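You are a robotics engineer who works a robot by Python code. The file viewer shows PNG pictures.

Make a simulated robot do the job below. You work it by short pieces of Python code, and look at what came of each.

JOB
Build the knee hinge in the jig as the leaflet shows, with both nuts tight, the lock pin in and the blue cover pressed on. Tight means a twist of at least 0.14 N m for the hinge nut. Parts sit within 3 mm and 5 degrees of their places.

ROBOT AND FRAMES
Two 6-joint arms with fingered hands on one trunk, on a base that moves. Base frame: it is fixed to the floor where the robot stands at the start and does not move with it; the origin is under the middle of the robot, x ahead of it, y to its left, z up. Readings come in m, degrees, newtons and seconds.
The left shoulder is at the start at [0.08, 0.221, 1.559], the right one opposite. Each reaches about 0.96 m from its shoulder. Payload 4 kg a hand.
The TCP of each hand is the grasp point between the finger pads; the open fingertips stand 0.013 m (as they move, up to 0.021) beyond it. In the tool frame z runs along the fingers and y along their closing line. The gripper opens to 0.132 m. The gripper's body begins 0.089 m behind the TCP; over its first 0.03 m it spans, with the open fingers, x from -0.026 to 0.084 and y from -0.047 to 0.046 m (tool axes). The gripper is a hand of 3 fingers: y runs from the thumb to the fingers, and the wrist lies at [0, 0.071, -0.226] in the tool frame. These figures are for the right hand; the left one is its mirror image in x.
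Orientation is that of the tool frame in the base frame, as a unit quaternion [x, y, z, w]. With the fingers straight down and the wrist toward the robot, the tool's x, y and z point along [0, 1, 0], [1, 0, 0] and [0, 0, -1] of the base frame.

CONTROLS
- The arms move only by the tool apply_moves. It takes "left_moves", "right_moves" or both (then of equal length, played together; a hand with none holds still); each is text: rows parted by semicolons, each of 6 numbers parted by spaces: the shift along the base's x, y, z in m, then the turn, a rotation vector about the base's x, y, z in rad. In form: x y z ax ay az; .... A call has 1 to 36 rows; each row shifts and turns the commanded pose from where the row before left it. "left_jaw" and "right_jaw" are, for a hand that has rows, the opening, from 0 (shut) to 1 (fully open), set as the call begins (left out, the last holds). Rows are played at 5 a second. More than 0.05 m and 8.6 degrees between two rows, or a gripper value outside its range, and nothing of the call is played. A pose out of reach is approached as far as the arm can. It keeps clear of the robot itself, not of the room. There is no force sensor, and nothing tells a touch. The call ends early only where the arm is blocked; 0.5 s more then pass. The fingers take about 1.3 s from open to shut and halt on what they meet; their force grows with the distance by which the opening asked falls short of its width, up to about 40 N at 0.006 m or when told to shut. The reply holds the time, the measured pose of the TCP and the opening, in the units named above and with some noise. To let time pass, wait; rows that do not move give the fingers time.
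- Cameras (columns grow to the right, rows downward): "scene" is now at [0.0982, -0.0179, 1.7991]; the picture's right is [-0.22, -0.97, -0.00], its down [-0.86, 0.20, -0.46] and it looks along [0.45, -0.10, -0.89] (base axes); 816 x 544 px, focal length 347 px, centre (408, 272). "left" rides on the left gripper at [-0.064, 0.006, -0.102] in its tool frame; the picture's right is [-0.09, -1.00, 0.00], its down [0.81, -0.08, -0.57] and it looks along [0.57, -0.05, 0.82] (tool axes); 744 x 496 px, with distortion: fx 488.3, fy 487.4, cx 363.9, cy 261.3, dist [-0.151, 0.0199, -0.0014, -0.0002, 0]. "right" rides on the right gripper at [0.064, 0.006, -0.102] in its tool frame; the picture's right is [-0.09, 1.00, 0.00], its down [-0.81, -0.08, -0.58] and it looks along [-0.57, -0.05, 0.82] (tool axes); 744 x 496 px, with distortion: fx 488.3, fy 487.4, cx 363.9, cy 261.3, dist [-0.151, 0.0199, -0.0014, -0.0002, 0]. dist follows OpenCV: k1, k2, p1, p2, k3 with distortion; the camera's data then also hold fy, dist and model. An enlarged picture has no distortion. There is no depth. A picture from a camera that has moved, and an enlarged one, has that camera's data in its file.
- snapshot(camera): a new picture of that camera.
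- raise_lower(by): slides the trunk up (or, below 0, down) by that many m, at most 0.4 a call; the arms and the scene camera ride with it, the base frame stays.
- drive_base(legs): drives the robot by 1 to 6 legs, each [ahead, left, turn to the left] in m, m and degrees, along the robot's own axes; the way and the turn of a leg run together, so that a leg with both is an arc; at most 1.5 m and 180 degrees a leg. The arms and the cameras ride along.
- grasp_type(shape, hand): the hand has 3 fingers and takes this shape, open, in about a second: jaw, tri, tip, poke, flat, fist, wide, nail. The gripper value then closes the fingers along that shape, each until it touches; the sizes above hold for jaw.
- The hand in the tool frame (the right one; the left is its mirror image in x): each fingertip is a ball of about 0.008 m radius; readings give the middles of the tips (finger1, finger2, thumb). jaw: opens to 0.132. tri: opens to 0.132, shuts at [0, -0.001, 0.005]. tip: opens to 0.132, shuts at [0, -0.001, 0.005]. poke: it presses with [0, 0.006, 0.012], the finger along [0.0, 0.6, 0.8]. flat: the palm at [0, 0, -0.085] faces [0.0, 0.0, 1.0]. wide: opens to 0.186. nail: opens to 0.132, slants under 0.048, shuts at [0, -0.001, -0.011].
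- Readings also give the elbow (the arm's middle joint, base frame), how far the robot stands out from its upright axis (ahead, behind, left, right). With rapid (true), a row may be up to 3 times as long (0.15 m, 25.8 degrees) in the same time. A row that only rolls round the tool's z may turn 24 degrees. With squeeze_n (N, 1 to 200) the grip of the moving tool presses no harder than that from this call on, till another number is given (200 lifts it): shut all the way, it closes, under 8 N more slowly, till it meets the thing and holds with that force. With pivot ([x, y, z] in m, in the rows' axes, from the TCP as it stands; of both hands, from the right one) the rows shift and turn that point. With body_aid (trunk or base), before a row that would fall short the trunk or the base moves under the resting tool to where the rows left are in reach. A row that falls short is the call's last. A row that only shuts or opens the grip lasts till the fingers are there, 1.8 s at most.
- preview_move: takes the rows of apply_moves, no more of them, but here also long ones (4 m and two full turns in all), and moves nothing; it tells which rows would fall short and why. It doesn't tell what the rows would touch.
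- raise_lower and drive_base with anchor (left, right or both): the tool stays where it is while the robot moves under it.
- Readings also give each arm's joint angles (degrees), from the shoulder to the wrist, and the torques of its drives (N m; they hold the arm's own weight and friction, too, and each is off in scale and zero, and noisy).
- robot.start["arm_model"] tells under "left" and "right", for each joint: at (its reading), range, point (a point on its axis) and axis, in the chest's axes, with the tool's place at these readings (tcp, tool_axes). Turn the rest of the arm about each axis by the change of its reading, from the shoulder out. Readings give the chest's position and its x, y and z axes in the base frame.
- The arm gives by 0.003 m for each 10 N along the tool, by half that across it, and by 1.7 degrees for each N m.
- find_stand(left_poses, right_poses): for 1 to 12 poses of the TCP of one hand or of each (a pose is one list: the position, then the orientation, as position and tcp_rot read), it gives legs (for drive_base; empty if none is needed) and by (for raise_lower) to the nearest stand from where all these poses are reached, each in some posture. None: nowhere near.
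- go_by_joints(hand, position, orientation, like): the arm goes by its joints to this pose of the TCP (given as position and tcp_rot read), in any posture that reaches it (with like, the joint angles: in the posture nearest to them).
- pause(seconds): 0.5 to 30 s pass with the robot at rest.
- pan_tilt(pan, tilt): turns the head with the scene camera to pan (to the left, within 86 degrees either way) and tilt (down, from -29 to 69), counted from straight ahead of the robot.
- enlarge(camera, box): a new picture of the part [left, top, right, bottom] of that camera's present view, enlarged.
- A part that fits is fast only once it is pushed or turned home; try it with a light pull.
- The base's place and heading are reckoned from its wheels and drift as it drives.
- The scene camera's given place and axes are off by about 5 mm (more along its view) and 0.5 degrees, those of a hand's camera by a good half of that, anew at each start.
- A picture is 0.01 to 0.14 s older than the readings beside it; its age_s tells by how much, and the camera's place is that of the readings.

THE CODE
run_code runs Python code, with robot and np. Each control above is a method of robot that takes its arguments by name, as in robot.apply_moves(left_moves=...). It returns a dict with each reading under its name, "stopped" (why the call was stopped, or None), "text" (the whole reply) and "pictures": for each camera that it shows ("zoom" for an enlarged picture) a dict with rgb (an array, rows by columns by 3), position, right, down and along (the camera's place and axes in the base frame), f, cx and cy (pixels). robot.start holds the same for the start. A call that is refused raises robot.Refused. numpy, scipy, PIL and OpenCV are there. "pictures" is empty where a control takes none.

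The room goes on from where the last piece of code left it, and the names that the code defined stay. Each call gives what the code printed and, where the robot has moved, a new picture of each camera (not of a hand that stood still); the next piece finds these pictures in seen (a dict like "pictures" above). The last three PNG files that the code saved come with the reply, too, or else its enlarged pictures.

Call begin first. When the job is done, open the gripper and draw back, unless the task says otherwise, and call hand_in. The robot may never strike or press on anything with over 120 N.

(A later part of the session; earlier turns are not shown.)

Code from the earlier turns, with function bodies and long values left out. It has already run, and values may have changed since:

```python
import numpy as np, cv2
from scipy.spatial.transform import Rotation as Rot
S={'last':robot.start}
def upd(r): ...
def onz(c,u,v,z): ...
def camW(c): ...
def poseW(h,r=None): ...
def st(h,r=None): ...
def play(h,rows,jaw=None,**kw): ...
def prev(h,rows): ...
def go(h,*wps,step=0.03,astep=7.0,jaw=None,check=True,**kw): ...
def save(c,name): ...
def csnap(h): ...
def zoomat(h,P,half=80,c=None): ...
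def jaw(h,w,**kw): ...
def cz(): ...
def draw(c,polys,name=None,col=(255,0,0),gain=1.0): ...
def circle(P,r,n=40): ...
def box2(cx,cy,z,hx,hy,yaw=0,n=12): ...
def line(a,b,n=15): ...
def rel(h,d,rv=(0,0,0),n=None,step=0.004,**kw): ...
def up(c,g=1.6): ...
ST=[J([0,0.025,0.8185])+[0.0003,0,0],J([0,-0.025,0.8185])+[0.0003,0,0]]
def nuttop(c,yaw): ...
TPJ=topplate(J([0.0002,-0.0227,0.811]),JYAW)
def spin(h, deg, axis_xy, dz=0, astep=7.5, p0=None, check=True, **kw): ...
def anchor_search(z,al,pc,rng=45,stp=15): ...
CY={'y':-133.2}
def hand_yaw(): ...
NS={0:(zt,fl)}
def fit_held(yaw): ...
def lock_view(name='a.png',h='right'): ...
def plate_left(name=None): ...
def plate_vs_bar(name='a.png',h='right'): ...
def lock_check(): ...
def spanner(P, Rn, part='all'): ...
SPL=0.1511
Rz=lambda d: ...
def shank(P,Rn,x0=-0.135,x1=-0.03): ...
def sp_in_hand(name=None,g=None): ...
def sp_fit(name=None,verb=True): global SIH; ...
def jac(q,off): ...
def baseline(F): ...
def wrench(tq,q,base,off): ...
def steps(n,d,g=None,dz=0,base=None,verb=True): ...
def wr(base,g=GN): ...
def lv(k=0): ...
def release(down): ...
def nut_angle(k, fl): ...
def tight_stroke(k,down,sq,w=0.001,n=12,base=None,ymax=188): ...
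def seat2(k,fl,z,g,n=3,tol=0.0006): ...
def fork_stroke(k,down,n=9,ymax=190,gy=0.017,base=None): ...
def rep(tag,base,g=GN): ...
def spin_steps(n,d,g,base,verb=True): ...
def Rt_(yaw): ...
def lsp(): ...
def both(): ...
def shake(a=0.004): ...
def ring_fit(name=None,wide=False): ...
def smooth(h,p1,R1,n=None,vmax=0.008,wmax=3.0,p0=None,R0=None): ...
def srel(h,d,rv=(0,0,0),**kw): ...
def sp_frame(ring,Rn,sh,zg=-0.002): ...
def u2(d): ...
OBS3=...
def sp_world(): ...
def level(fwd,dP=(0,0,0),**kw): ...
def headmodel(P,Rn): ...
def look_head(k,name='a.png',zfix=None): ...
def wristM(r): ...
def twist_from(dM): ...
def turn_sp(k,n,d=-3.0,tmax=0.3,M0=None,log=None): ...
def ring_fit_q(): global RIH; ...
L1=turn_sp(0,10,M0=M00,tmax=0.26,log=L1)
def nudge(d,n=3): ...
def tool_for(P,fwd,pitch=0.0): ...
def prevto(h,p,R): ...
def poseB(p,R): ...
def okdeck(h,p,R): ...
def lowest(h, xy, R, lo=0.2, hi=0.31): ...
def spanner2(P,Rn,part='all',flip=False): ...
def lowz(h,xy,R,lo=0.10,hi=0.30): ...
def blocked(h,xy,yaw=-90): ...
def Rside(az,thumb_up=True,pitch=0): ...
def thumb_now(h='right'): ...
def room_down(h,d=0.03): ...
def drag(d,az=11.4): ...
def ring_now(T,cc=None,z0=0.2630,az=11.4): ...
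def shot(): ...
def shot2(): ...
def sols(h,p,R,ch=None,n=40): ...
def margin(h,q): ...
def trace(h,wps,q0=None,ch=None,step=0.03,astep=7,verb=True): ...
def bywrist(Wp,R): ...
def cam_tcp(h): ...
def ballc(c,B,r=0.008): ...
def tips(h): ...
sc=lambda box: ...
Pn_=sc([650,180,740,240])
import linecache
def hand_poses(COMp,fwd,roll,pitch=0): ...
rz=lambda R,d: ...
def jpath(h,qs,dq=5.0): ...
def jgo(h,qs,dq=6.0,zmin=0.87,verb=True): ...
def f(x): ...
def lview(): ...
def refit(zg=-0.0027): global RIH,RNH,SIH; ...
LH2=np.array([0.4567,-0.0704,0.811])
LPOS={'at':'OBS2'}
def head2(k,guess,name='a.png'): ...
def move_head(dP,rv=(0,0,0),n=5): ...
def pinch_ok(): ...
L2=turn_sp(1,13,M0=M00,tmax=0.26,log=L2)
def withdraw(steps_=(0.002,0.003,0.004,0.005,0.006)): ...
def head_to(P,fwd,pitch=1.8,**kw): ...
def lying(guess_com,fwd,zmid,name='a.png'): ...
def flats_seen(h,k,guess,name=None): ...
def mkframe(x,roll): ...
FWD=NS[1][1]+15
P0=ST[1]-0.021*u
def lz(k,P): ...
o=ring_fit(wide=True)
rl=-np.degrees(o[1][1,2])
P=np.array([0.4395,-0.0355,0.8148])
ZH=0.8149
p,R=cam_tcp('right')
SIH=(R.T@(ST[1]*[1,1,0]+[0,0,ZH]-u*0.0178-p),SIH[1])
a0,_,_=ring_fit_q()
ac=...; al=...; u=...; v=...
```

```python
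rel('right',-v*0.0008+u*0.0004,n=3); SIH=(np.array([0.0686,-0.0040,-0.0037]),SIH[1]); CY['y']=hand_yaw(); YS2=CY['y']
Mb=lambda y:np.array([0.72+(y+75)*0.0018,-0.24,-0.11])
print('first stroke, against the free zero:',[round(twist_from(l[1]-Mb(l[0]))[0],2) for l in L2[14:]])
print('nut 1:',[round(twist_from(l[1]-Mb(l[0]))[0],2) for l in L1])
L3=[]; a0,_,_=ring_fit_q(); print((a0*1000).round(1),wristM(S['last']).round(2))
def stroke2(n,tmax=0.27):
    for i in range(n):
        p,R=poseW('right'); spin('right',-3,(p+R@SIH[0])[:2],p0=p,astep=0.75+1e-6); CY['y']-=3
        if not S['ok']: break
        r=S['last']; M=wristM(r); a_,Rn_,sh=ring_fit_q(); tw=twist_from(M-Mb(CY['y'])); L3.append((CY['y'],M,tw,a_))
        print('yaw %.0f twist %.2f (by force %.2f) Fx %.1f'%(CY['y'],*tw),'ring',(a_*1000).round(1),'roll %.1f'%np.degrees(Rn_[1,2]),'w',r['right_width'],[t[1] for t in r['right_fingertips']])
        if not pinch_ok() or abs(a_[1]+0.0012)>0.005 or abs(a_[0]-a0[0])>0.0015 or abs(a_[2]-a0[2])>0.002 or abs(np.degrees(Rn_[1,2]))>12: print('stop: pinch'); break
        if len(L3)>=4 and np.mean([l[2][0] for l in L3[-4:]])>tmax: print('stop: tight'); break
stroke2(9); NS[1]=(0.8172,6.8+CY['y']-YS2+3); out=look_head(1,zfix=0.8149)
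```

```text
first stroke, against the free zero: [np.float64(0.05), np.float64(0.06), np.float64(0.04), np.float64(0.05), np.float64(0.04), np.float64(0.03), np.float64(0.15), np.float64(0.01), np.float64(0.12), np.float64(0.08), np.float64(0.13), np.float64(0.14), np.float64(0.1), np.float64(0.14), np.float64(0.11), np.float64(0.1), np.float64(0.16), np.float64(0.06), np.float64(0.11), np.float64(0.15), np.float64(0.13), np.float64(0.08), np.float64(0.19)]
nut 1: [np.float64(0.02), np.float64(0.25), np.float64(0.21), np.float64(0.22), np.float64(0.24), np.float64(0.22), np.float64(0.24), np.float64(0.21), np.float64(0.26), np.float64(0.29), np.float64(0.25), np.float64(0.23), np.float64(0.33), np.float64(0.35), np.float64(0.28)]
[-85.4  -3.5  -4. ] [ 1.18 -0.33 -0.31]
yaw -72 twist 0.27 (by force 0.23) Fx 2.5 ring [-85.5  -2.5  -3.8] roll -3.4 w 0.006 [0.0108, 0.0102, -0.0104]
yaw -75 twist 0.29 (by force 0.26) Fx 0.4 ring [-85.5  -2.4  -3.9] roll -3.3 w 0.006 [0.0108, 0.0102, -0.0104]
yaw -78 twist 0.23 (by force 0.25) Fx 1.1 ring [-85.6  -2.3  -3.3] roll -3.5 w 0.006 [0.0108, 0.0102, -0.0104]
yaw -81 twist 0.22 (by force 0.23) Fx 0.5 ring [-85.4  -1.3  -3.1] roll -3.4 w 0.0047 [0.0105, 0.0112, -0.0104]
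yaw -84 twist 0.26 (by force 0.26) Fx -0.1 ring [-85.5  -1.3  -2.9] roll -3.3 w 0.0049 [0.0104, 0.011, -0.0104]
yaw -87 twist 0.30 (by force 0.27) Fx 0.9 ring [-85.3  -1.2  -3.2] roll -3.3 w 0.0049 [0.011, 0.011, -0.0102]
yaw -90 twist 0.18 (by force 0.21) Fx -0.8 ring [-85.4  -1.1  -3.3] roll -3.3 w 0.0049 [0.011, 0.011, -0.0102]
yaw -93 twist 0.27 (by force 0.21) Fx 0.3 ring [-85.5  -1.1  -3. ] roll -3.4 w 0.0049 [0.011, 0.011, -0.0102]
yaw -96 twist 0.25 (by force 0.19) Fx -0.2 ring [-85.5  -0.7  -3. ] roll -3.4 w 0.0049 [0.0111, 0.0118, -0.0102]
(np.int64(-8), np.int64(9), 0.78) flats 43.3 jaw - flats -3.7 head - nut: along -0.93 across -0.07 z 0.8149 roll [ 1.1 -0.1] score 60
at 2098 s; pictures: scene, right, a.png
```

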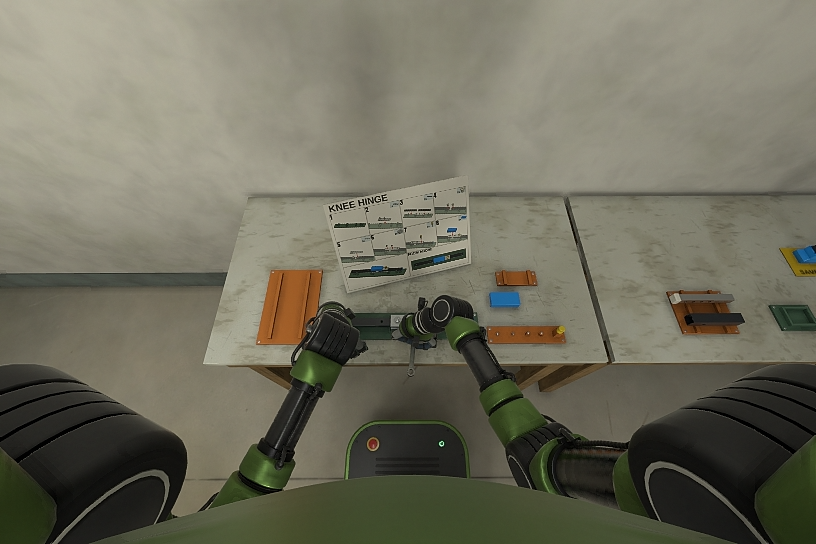

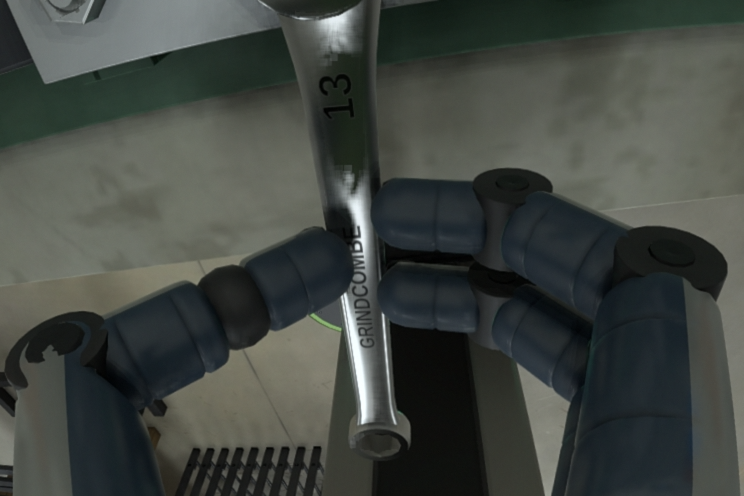

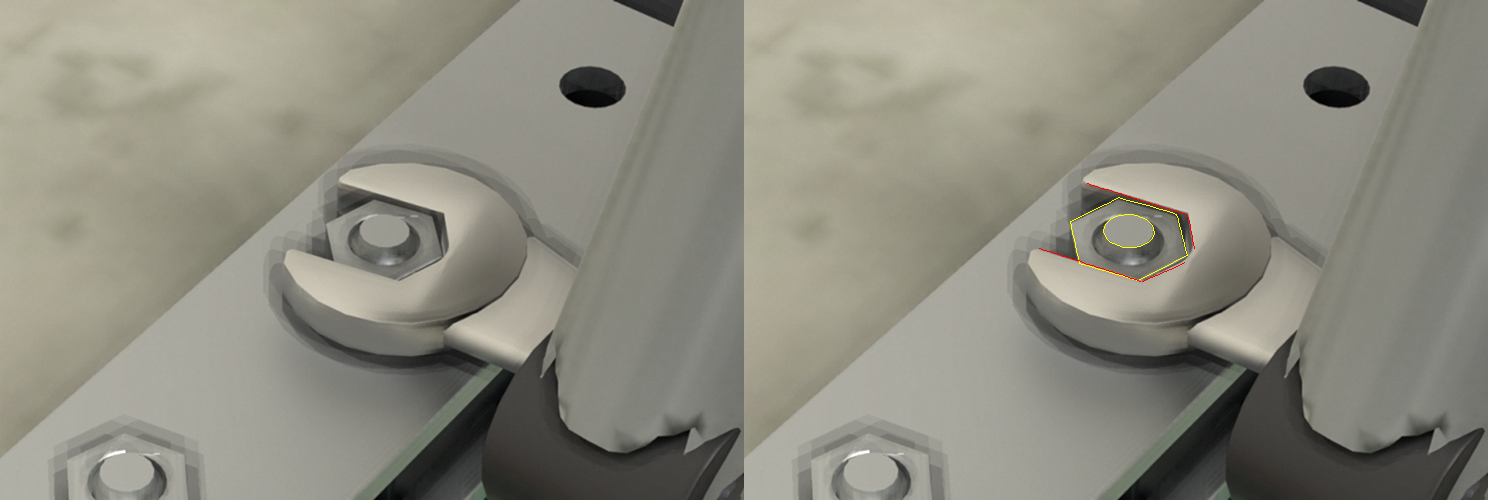

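```python
NS[1]=(0.8172,43.3); y0=CY['y']
r=upd(robot.pause(seconds=0.5)); print('at rest',np.round(twist_from(wristM(r)-Mb(CY['y'])),2))
for i in range(8):
    n0=len(L3); stroke2(1,tmax=0.36)
    r=upd(robot.pause(seconds=0.5)); print('      at rest',np.round(twist_from(wristM(r)-Mb(CY['y'])),2))
    a_=L3[-1][3]
    if not S['ok'] or not pinch_ok() or abs(a_[1]+0.0012)>0.005 or abs(a_[2]-a0[2])>0.002 or np.mean([l[2][0] for l in L3[-4:]])>0.36: break
YL=CY['y']
```

```text
at rest [ 0.22  0.21 -0.47]
yaw -99 twist 0.30 (by force 0.18) Fx -0.3 ring [-85.6  -0.4  -3. ] roll -3.5 w 0.005 [0.0111, 0.0112, -0.0102]
      at rest [ 0.28  0.19 -0.69]
yaw -102 twist 0.25 (by force 0.22) Fx -0.3 ring [-85.6  -0.7  -3.7] roll -3.4 w 0.0053 [0.0111, 0.0112, -0.0102]
      at rest [ 0.24  0.26 -0.64]
yaw -105 twist 0.25 (by force 0.29) Fx -1.3 ring [-85.6  -0.8  -3.6] roll -3.6 w 0.0053 [0.0111, 0.0112, -0.0102]
      at rest [ 0.22  0.25 -1.39]
yaw -108 twist 0.29 (by force 0.23) Fx -1.1 ring [-85.7  -0.5  -3.4] roll -3.5 w 0.0056 [0.0111, 0.0112, -0.0102]
      at rest [ 0.25  0.22 -1.45]
yaw -111 twist 0.28 (by force 0.22) Fx -1.8 ring [-85.6  -0.5  -3.6] roll -3.5 w 0.0056 [0.0111, 0.0112, -0.0102]
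      at rest [ 0.22  0.25 -2.39]
yaw -114 twist 0.26 (by force 0.22) Fx -2.0 ring [-85.6  -0.4  -3.4] roll -3.3 w 0.0056 [0.0111, 0.0112, -0.0102]
      at rest [ 0.2   0.24 -2.25]
yaw -117 twist 0.34 (by force 0.22) Fx -2.9 ring [-85.6  -0.3  -3.5] roll -3.5 w 0.0056 [0.0111, 0.0112, -0.0102]
      at rest [ 0.2   0.25 -3.38]
yaw -120 twist 0.33 (by force 0.18) Fx -2.1 ring [-85.6   0.1  -3.2] roll -3.3 w 0.0056 [0.0111, 0.0112, -0.0102]
      at rest [ 0.23  0.18 -2.84]
at 2112 s; pictures: scene, right, 4029_zoom.png, 4034_zoom.png, 4039_zoom.png
```

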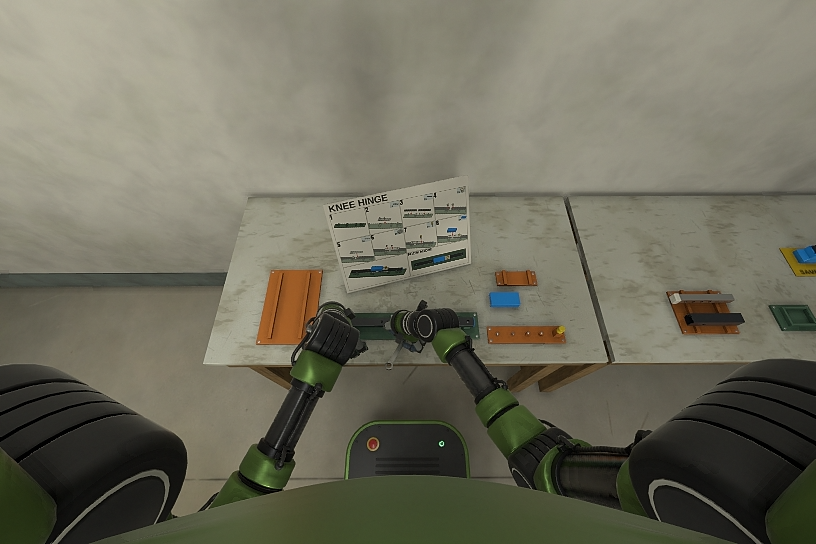

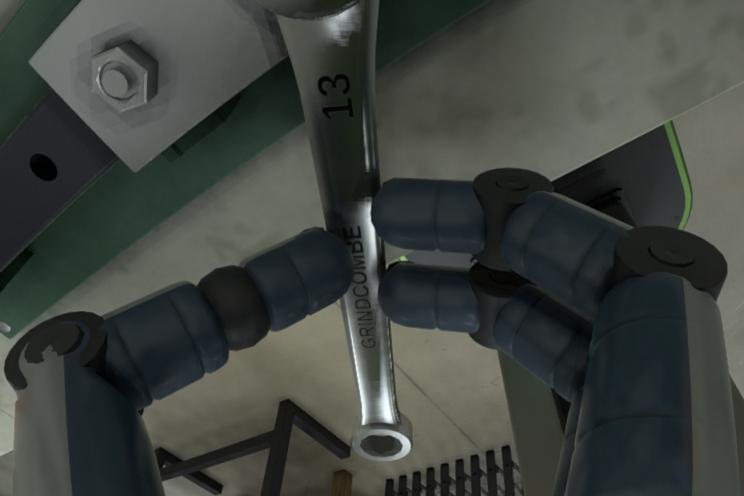

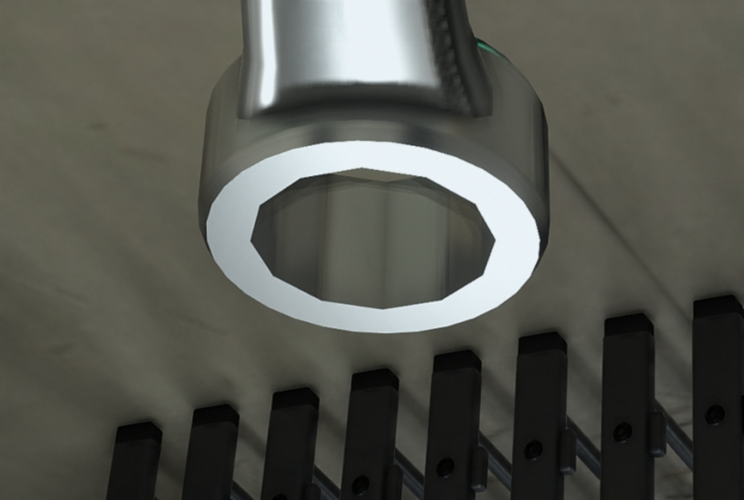

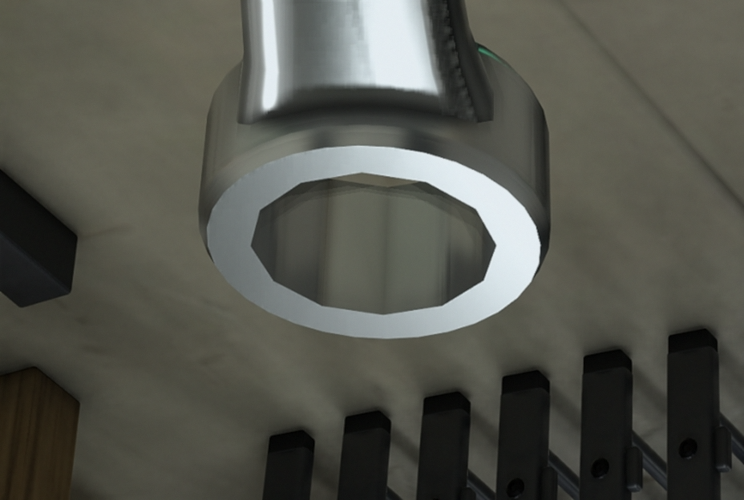

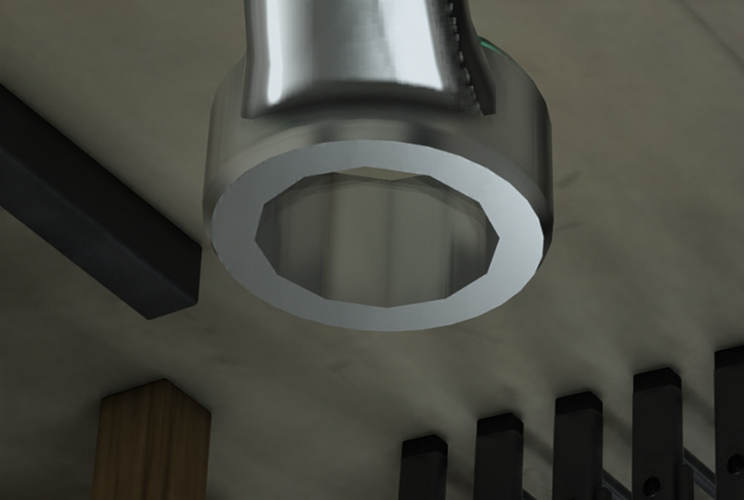

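```python
for i in range(4):
    stroke2(1,tmax=0.40); r=upd(robot.pause(seconds=0.5)); Ml=wristM(r); print('      at rest',np.round(twist_from(Ml-Mb(CY['y'])),2),Ml.round(2))
    a_=L3[-1][3]
    if not S['ok'] or not pinch_ok() or abs(a_[1]+0.0012)>0.005 or abs(a_[2]-a0[2])>0.002: break
M00=Mb(CY['y']); nudge(2.0); M=nudge(1.5)
if twist_from(M-M00)[0]>0.08: M=nudge(1.0)
```

```text
yaw -123 twist 0.27 (by force 0.17) Fx -3.3 ring [-85.6   0.2  -3.4] roll -3.2 w 0.0057 [0.0111, 0.0112, -0.0102]
      at rest [ 0.24  0.18 -3.73] [ 1.18 -1.08 -0.31]
yaw -126 twist 0.32 (by force 0.26) Fx -2.5 ring [-85.5   0.   -3.4] roll -3.4 w 0.0057 [0.0111, 0.0112, -0.0102]
      at rest [ 0.33  0.24 -2.59] [ 1.36 -0.82 -0.2 ]
yaw -129 twist 0.36 (by force 0.20) Fx -2.1 ring [-85.5   0.5  -3.3] roll -3.2 w 0.0057 [0.0111, 0.0112, -0.0102]
      at rest [ 0.26  0.21 -2.66] [ 1.27 -0.83 -0.24]
yaw -132 twist 0.30 (by force 0.21) Fx -2.4 ring [-85.5   0.6  -3.2] roll -3.3 w 0.0057 [0.0111, 0.0112, -0.0102]
      at rest [ 0.3   0.25 -2.46] [ 1.39 -0.79 -0.23]
yaw -130.2 twist 0.07 (force 0.07) Fx -2.2 [ 0.84 -0.73 -0.27] ring [-85.5  -0.8  -3.7]
yaw -128.7 twist -0.04 (force 0.05) Fx -1.3 [ 0.78 -0.53 -0.3 ] ring [-85.3  -2.9  -3.8]
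at 2122 s; pictures: scene, right, 4060_zoom.png, 4066_zoom.png, 4071_zoom.png
```

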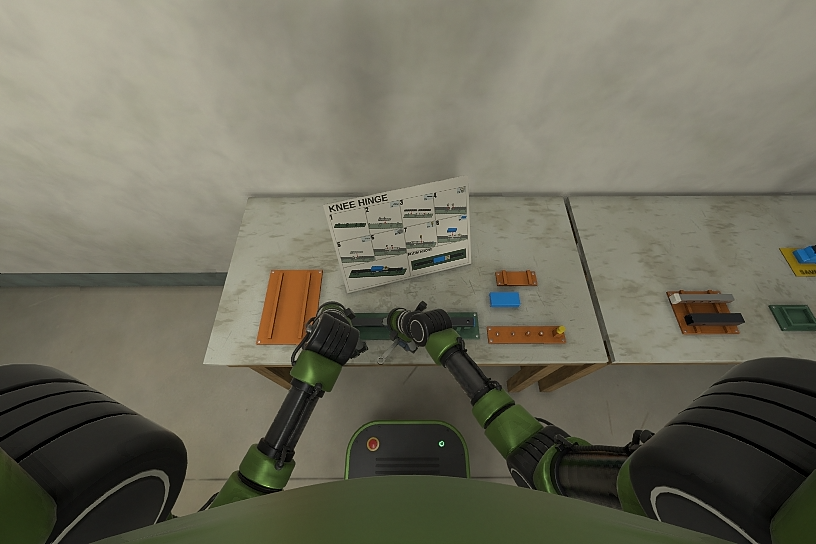

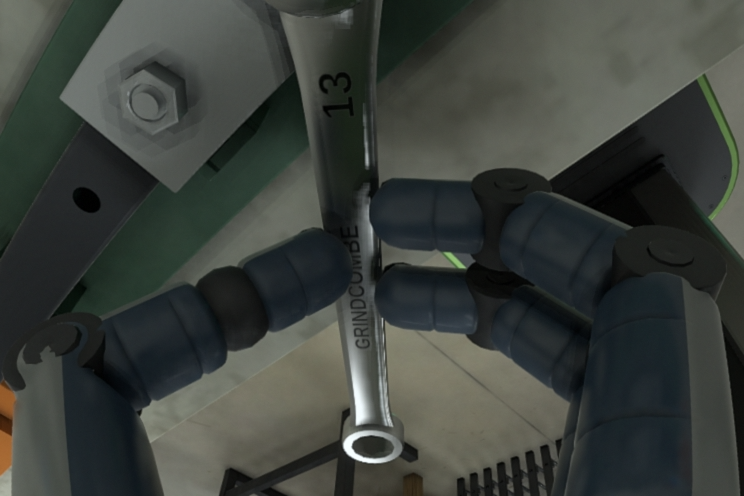

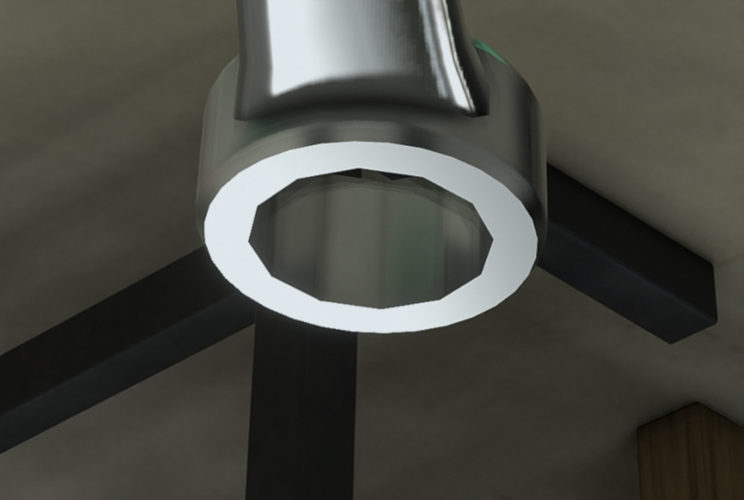

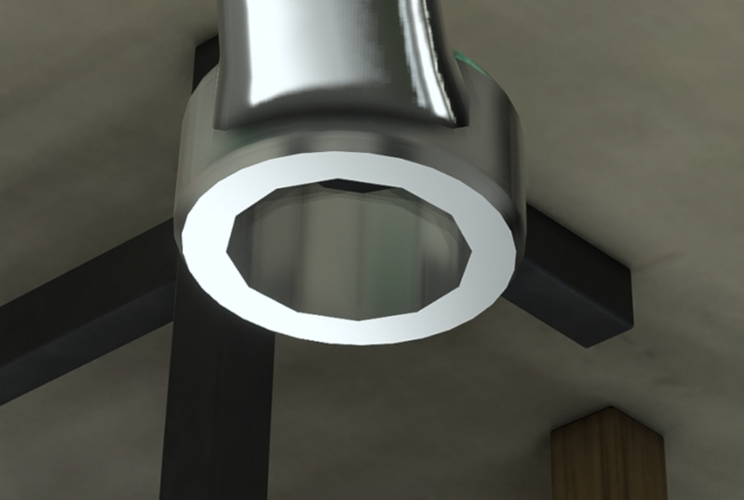

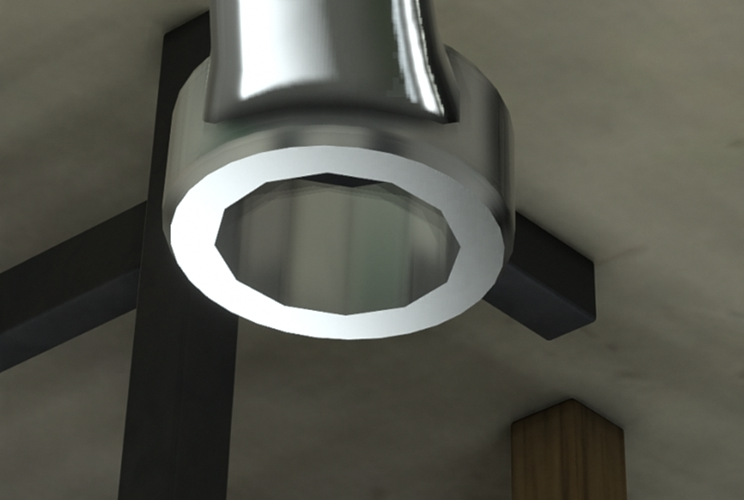

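```python
p,R=poseW('right'); rel('right',R[:,1]*[1,1,0]*0.0007,n=3)
ok=withdraw((0.003,0.005,0.006,0.006)); print(ok, twist_from(wristM(S['last'])-Mb(CY['y'])))
if ok:
    srel('right',[0,0,0.016],vmax=0.004); tips('right')
    p,R=poseW('right'); smooth('right',[0.535,-0.06,0.832],R,vmax=0.012); tips('right'); ring_fit()
    if pinch_ok():
        smooth('right',[0.575,-0.22,0.805],Rz(-22)@R,vmax=0.014); tips('right'); st('right'); ring_fit()
```

```text
back 0.003 ring [-85.2  -2.7  -3.3] roll -3.5 0.0057 [0.0103, 0.0097, -0.0107] [ 0.43 -0.31 -0.03]
  back 0.005 ring [-85.1  -2.9  -2.9] roll -3.2 0.0057 [0.0103, 0.0097, -0.0107] [ 0.5  -1.28 -0.4 ]
  back 0.006 ring [-84.9  -2.5  -2.5] roll -3.0 0.0059 [0.0103, 0.0097, -0.0107] [ 0.25 -0.17  0.03]
  back 0.006 ring [-84.9  -2.2  -1.9] roll -3.1 0.0057 [0.0103, 0.0097, -0.0107] [ 0.41 -0.09  0.08]
STOP
False (np.float64(0.07642201413431535), np.float64(-0.06751241447852283), np.float64(0.672443527677217))
at 2128 s; pictures: scene, right, 4082_zoom.png, 4085_zoom.png, 4088_zoom.png
```

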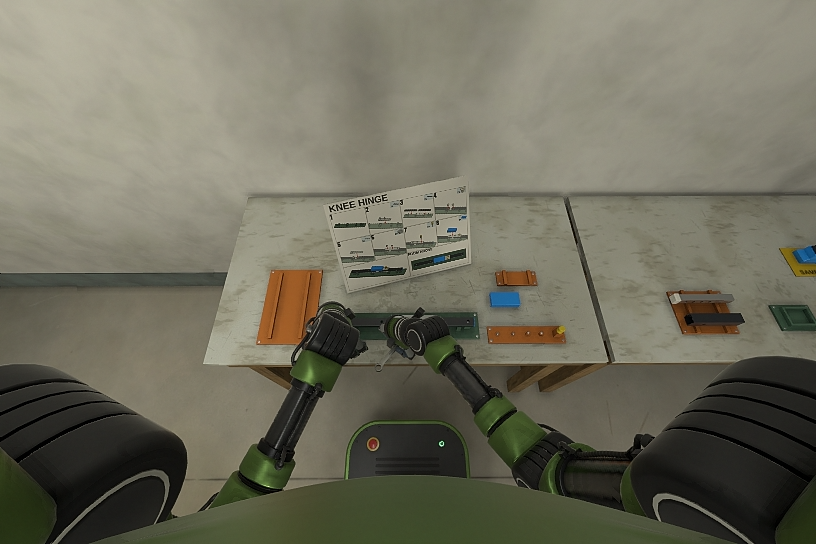

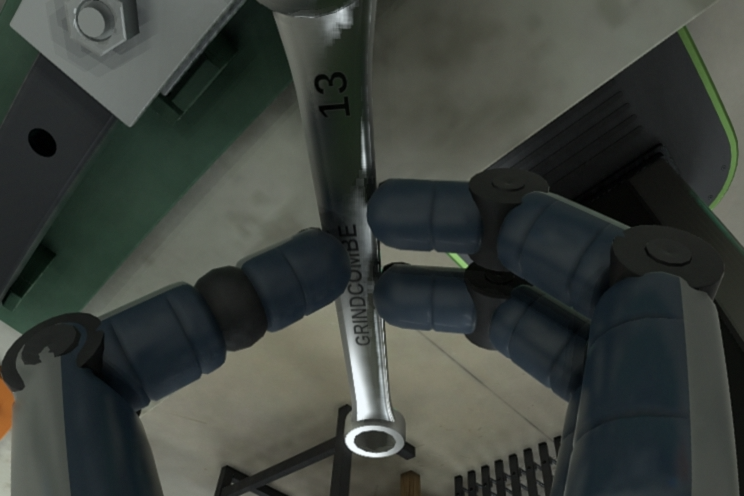

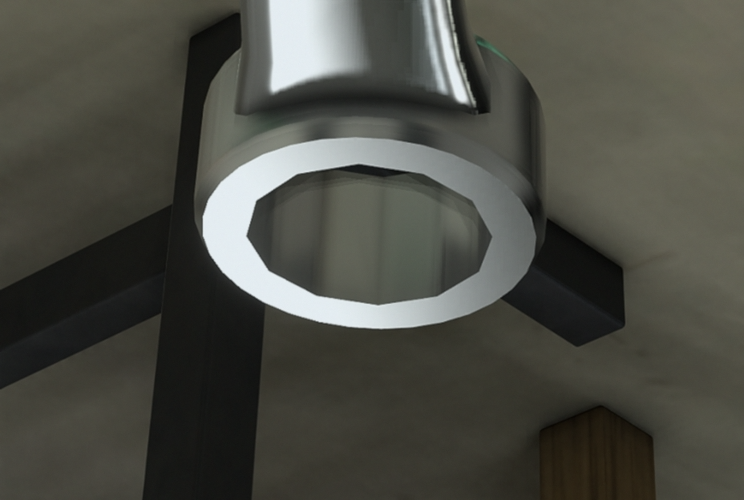

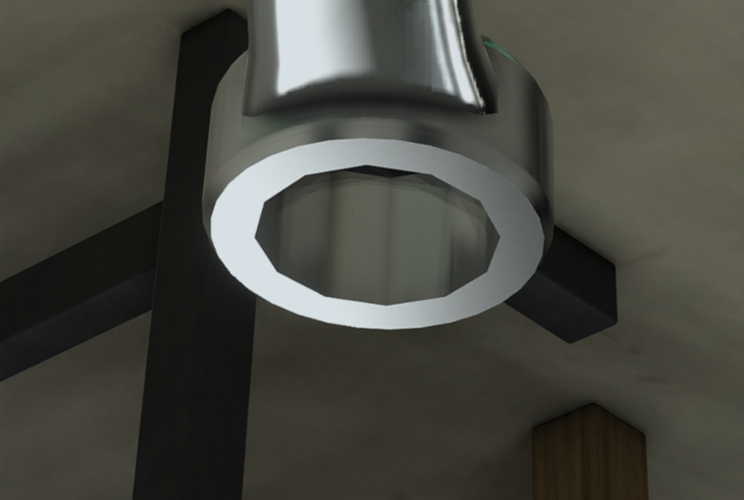

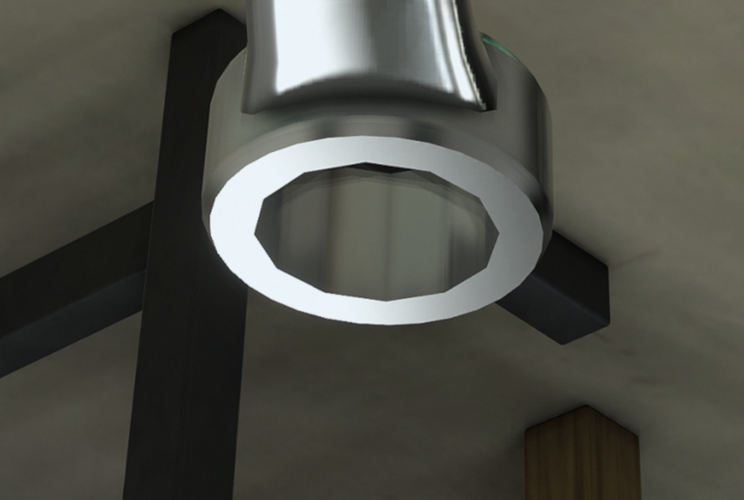

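```python
def srows(d,rv,n):
    s=np.diff((1-np.cos(np.linspace(0,np.pi,n+1)))/2); return [np.r_[np.array(d)*k,np.radians(rv)*k] for k in s]
p,R=poseW('right'); print(p)
rows=srows([0,0,0.016],[0,0,0],5)+srows([0.535-p[0],-0.09-p[1],0],[0,0,0],15)
ok,t=prev('right',rows); print(t[:100])
if ok: play('right',rows); tips('right'); o=ring_fit_q(); print((o[0]*1000).round(1),np.degrees(o[1][:2,2]).round(1)); st('right')
```

```text
[0.38   0.0246 0.8142]
every row is in reach
right fingertips at the last pose, as now bent (base frame): [[0.636, -0.288, 
right 0.0057 [[0.0121, 0.0103, -0.0114], [-0.0119, 0.0097, -0.0106], [-0.0006, -0.0107, -0.0133]]
[-84.9  -1.9  -1.5] [-2.1 -3.1]
right p [ 0.5361 -0.0891  0.83  ] yaw -128.4 z [-0.006  0.068 -0.998] w 0.0057 q [-8.7, 8.4, 0.0, 68.2, 39.1, -51.0, 119.5] t 2132.5
at 2132 s; pictures: scene, right, 4093_zoom.png
```

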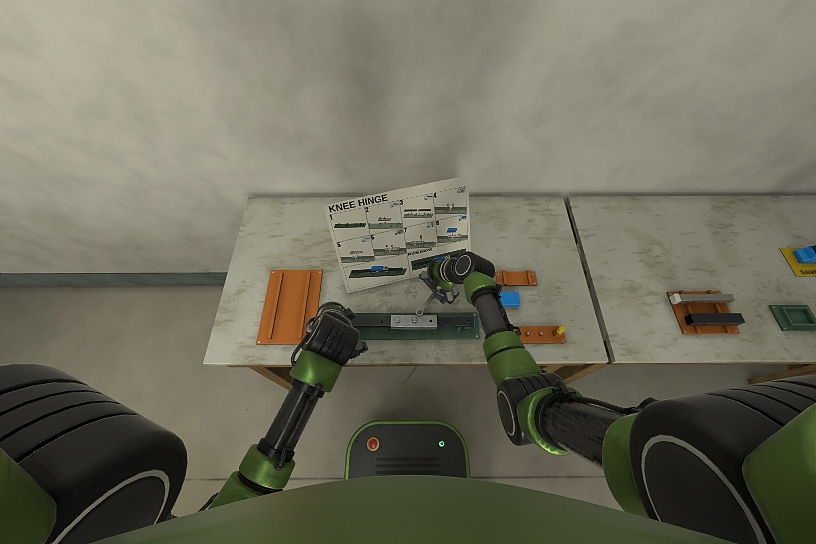

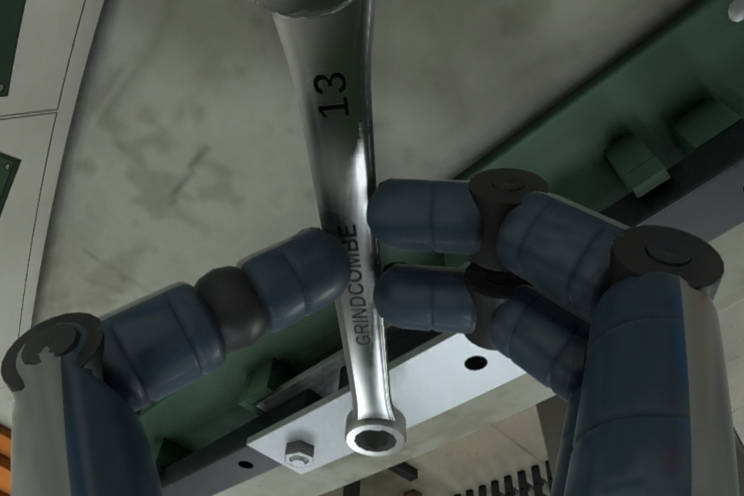

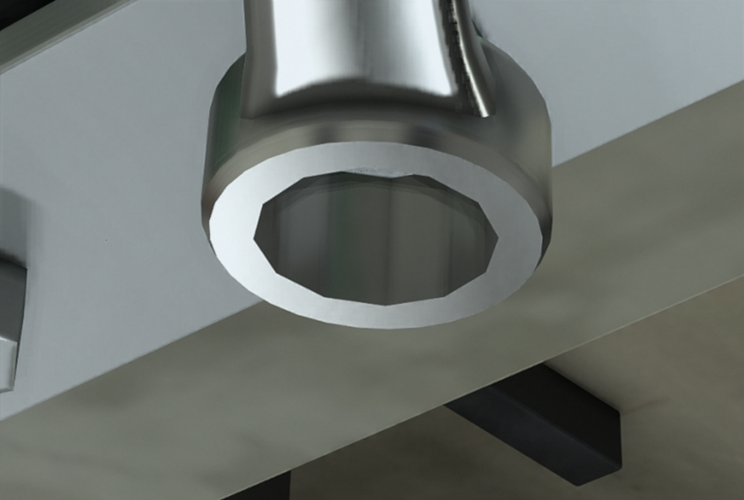

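```python
SIH=(np.array([0.068,-0.003,-0.0075]),mkframe([1,0.005,-0.05],3.1))
pT,RT_=tool_for([0.615,-0.433,0.795],-90,0); print(pT); pT[0]=0.615
p,R=poseW('right'); rv=np.degrees(Rot.from_matrix(RT_@R.T).as_rotvec()); mid=np.array([0.585,-0.21,0.815])
n=26; s=(1-np.cos(np.linspace(0,np.pi,n+1)))/2; Pp=np.array([(1-t)**2*p+2*t*(1-t)*np.array([0.60,-0.18,0.825])+t*t*pT for t in s])
rows=[np.r_[Pp[i+1]-Pp[i],np.radians(rv)*(s[i+1]-s[i])] for i in range(n)]
ok,t=prev('right',rows); print(t[:200])
if ok: play('right',rows); tips('right'); o=ring_fit_q(); print((o[0]*1000).round(1),np.degrees(o[1][:2,2]).round(1)); st('right')
c=csnap('right'); rails=[box2(0.615,-0.319,0.775,0.045,0.01)] if False else [line([0.593,y,0.775],[0.638,y,0.775],10) for y in (-0.314,-0.324,-0.394,-0.404)]
draw(c,rails,'a.png',gain=1.3)
```

```text
[ 0.6119 -0.3647  0.7907]
every row is in reach
right fingertips at the last pose, as now bent (base frame): [[0.597, -0.565, 0.801], [0.605, -0.542, 0.802], [0.621, -0.561, 0.805]]
right 0.0057 [[0.0121, 0.0103, -0.0114], [-0.0119, 0.0097, -0.0106], [-0.0006, -0.0107, -0.0133]]
[-84.8  -1.7  -1.2] [-2.4 -3.2]
right p [ 0.6149 -0.3649  0.7918] yaw -179.7 z [ 0.055  0.045 -0.997] w 0.0057 q [18.7, 25.4, 0.0, 35.7, 38.0, -24.9, 131.8] t 2138.7
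at 2139 s; pictures: scene, right, a.png
```

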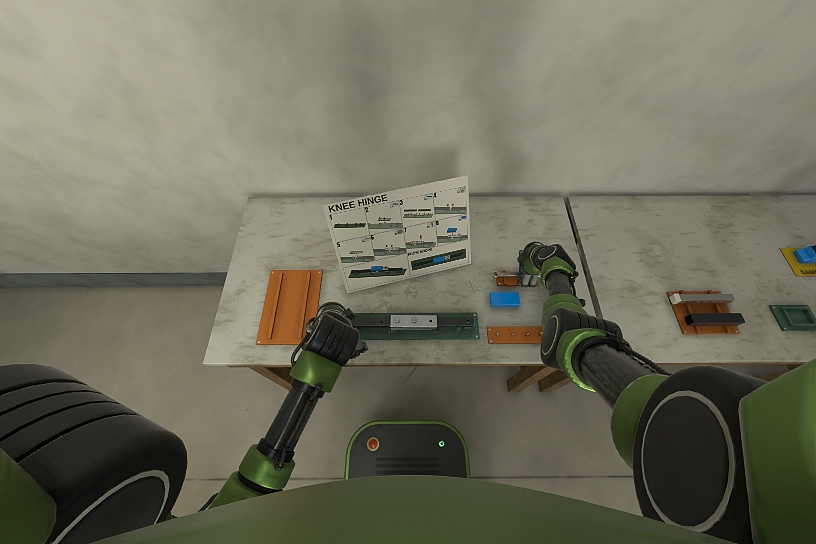

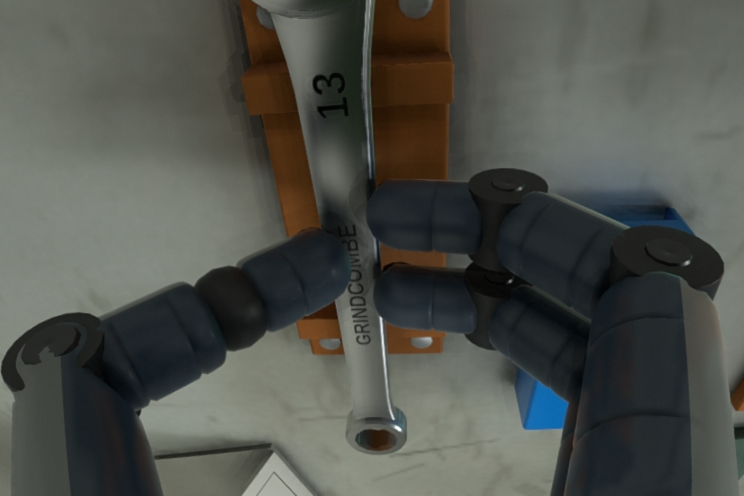

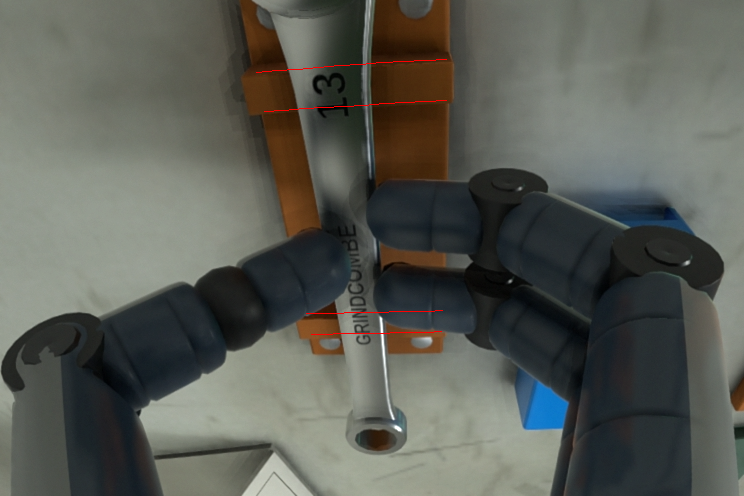

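```python
p,R=cam_tcp('right'); print(p); rel('right',[0,0,0.7775-p[2]],step=0.002); a0,_,_=ring_fit_q(); t0=np.array(S['last']['right_joint torques']); print(cam_tcp('right')[0],(a0*1000).round(1),t0)
for i in range(6):
    rel('right',[0,0,-0.0008],n=3); a_,Rn_,_=ring_fit_q(); tq=np.array(S['last']['right_joint torques']); print(cam_tcp('right')[0].round(4),(a_*1000).round(1),np.degrees(Rn_[:2,2]).round(1),(tq-t0).round(2),S['last']['right_width'])
    if abs(a_[2]-a0[2])>0.0007 or tq[1]-t0[1]<-1.2 or not pinch_ok(): break
```

```text
[ 0.616  -0.3659  0.7914]
[ 0.6147 -0.3649  0.7783] [-84.7  -1.5  -0.3] [-0.34 18.2  -0.77  6.91  0.32  0.1   0.04]
[ 0.6148 -0.3643  0.7787] [-85.   -1.6  -0.6] [-2.7 -1.6] [-0.41 -1.23  0.15 -1.1  -0.02 -0.1  -0.01] 0.0052
at 2141 s; pictures: scene, right, 4104_zoom.png, 4108_zoom.png
```

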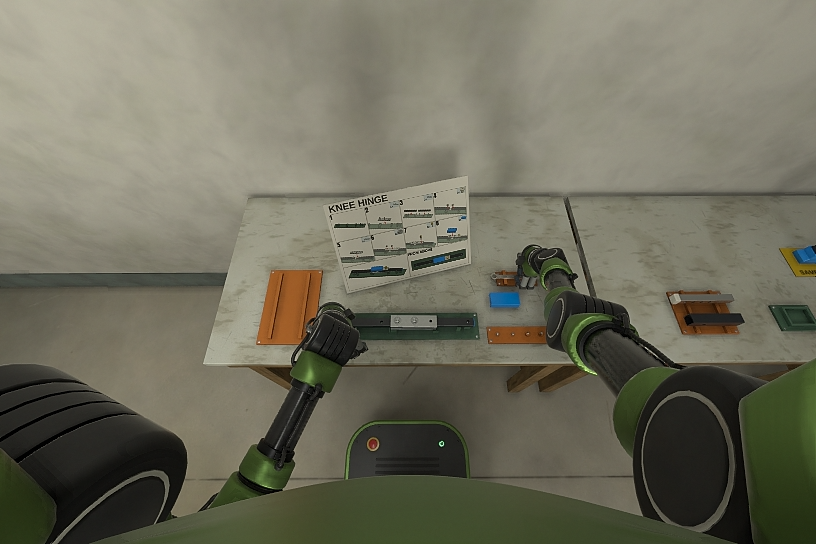

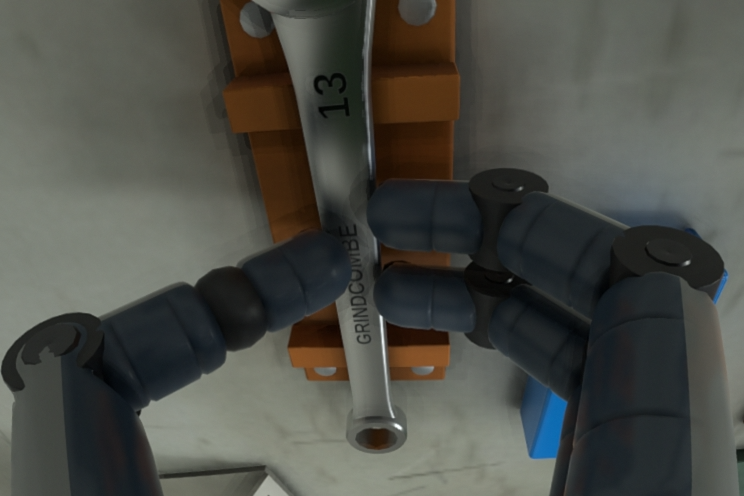

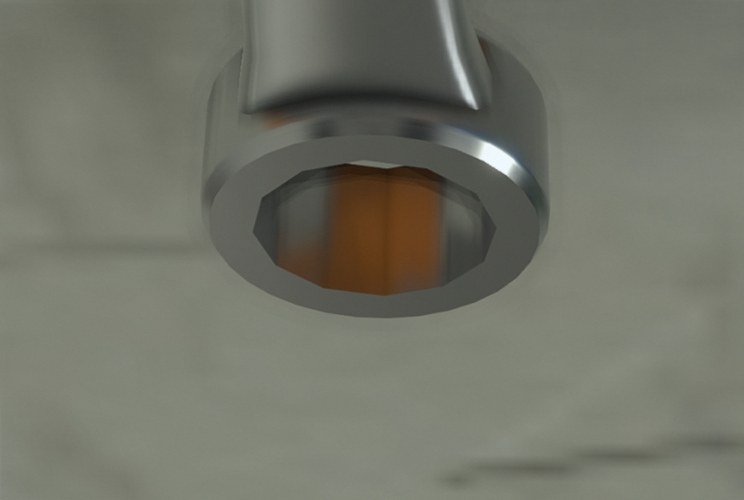

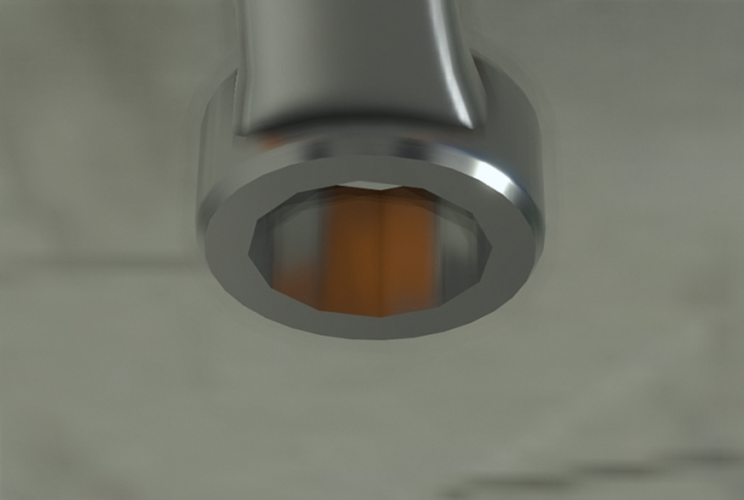

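```python
for i in range(3):
    rel('right',[0,0,-0.0007],n=3); a_,Rn_,_=ring_fit_q(); tq=np.array(S['last']['right_joint torques']); print(cam_tcp('right')[0].round(4),(a_*1000).round(1),np.degrees(Rn_[:2,2]).round(1),(tq-t0).round(2),S['last']['right_width'])
    if abs(a_[2]-a0[2])>0.0009 or tq[1]-t0[1]<-2.0 or not pinch_ok(): break
jaw('right',0.022,squeeze_n=5); upd(robot.pause(seconds=0.7)); a=csnap('right')['rgb']
rel('right',[0,0,0.012],n=6); smooth('right',[0.60,-0.39,0.88],-180,vmax=0.012); upd(robot.pause(seconds=0.5))
c=csnap('right'); P0_=np.array([0.615,-0.280-SPL,0.7773]); save(np.hstack([a,draw(c,spanner(P0_,Rz(-90)),gain=1.2)]),'a.png')
```

```text
[ 0.6153 -0.3647  0.7786] [-85.1  -1.4  -0.7] [-2.5 -1.4] [ 0.08 -1.1   0.04 -1.04 -0.08  0.11 -0.08] 0.0052
[ 0.6146 -0.3644  0.7778] [-85.1  -1.5  -1.1] [-2.4 -1.9] [ 0.27 -3.34  0.35 -2.38 -0.25  0.06 -0.09] 0.0053
at 2150 s; pictures: scene, right, a.png
```

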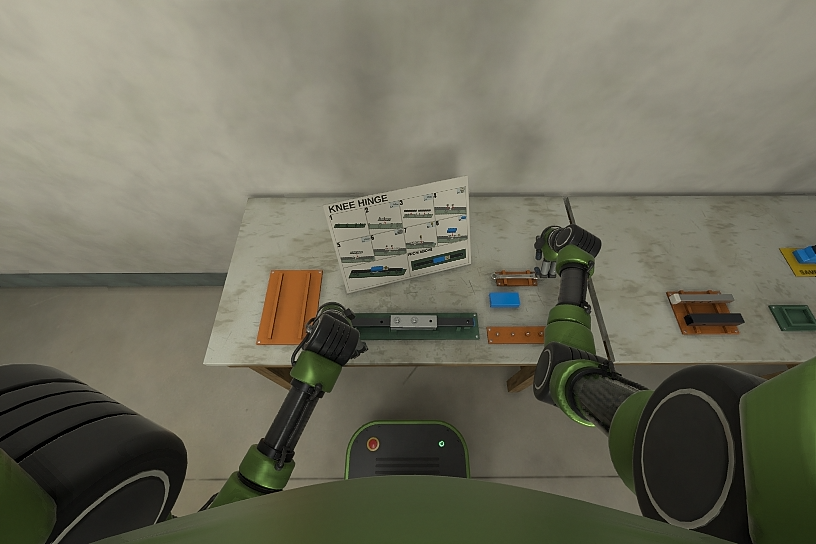

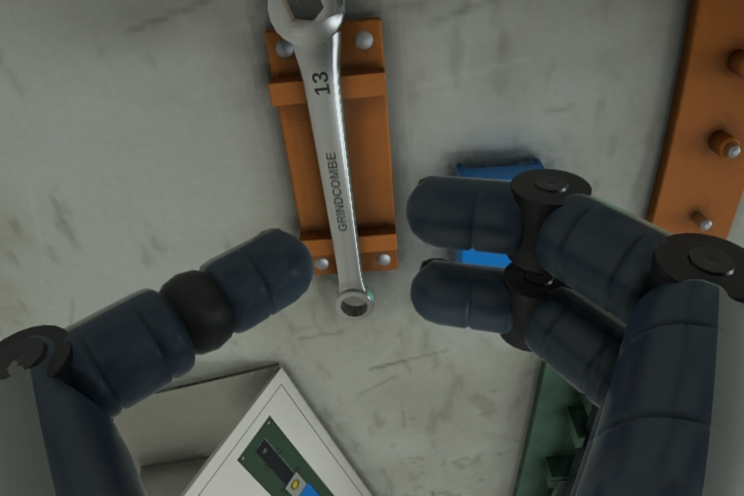

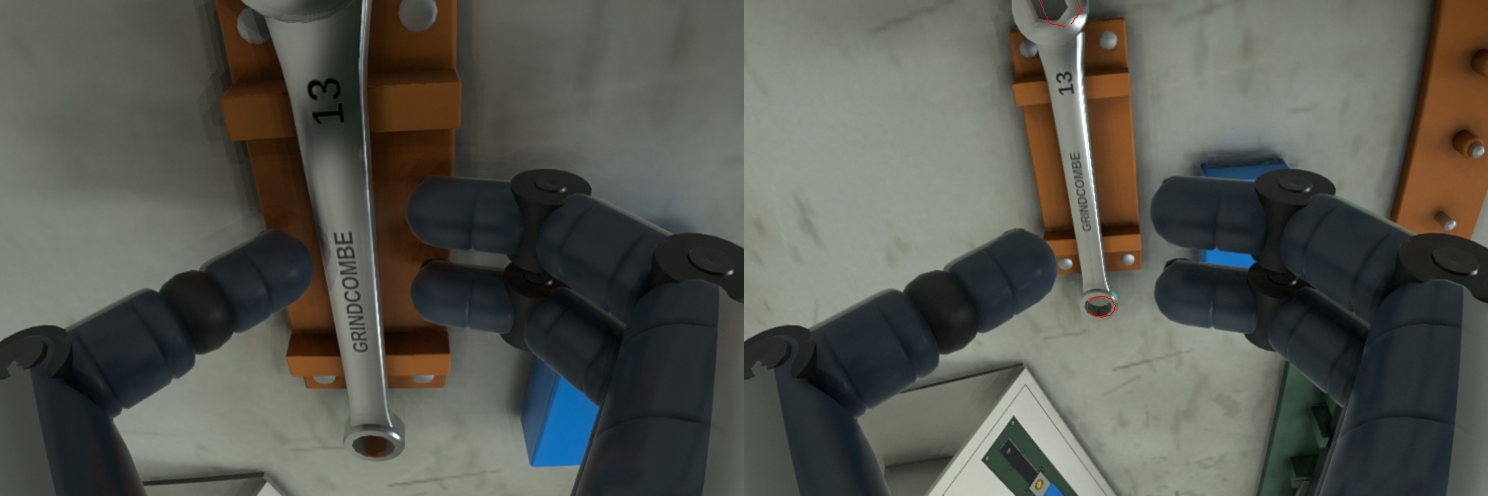

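```python
r=upd(robot.pause(seconds=0.5)); st('right'); st('left'); tips('right'); print(r['right_shape'],cz(),r['robot x, y, heading'])
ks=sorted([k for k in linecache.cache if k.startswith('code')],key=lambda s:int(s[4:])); print(ks[-3:]); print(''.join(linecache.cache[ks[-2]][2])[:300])
sc=lambda box:camW(robot.enlarge(camera='scene',box=box)['pictures']['zoom'])
save(sc([370,250,580,390]),'a.png')
print('pin, from the low head view:',[onz(Pn_,532,213,z).round(4) for z in (0.826,0.83,0.834)])
print('holder corners',onz(Pn_,277,453,0.766).round(4),onz(Pn_,378,455,0.766).round(4),onz(Pn_,238,373,0.766).round(4))
save(up(zoomat('left',ST[1]+[0,-0.005,0],70),1.4),'b.png')
```

```text
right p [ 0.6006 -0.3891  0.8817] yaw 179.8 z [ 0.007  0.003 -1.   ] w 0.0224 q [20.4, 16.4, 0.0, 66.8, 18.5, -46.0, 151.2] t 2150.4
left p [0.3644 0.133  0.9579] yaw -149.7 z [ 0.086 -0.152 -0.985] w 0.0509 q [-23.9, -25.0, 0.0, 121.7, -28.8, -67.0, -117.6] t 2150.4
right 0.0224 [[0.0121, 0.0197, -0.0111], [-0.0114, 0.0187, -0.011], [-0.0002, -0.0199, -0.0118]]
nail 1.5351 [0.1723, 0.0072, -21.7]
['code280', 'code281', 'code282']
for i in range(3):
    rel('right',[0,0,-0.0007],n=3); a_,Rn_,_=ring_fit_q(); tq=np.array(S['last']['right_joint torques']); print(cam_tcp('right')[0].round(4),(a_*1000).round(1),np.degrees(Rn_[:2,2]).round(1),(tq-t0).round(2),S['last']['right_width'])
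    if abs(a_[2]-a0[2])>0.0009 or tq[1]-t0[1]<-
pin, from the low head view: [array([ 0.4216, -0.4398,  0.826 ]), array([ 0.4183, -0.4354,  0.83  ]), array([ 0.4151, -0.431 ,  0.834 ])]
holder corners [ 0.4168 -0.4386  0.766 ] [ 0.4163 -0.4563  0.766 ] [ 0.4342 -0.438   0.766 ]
at 2150 s; pictures: scene, a.png, b.png
```

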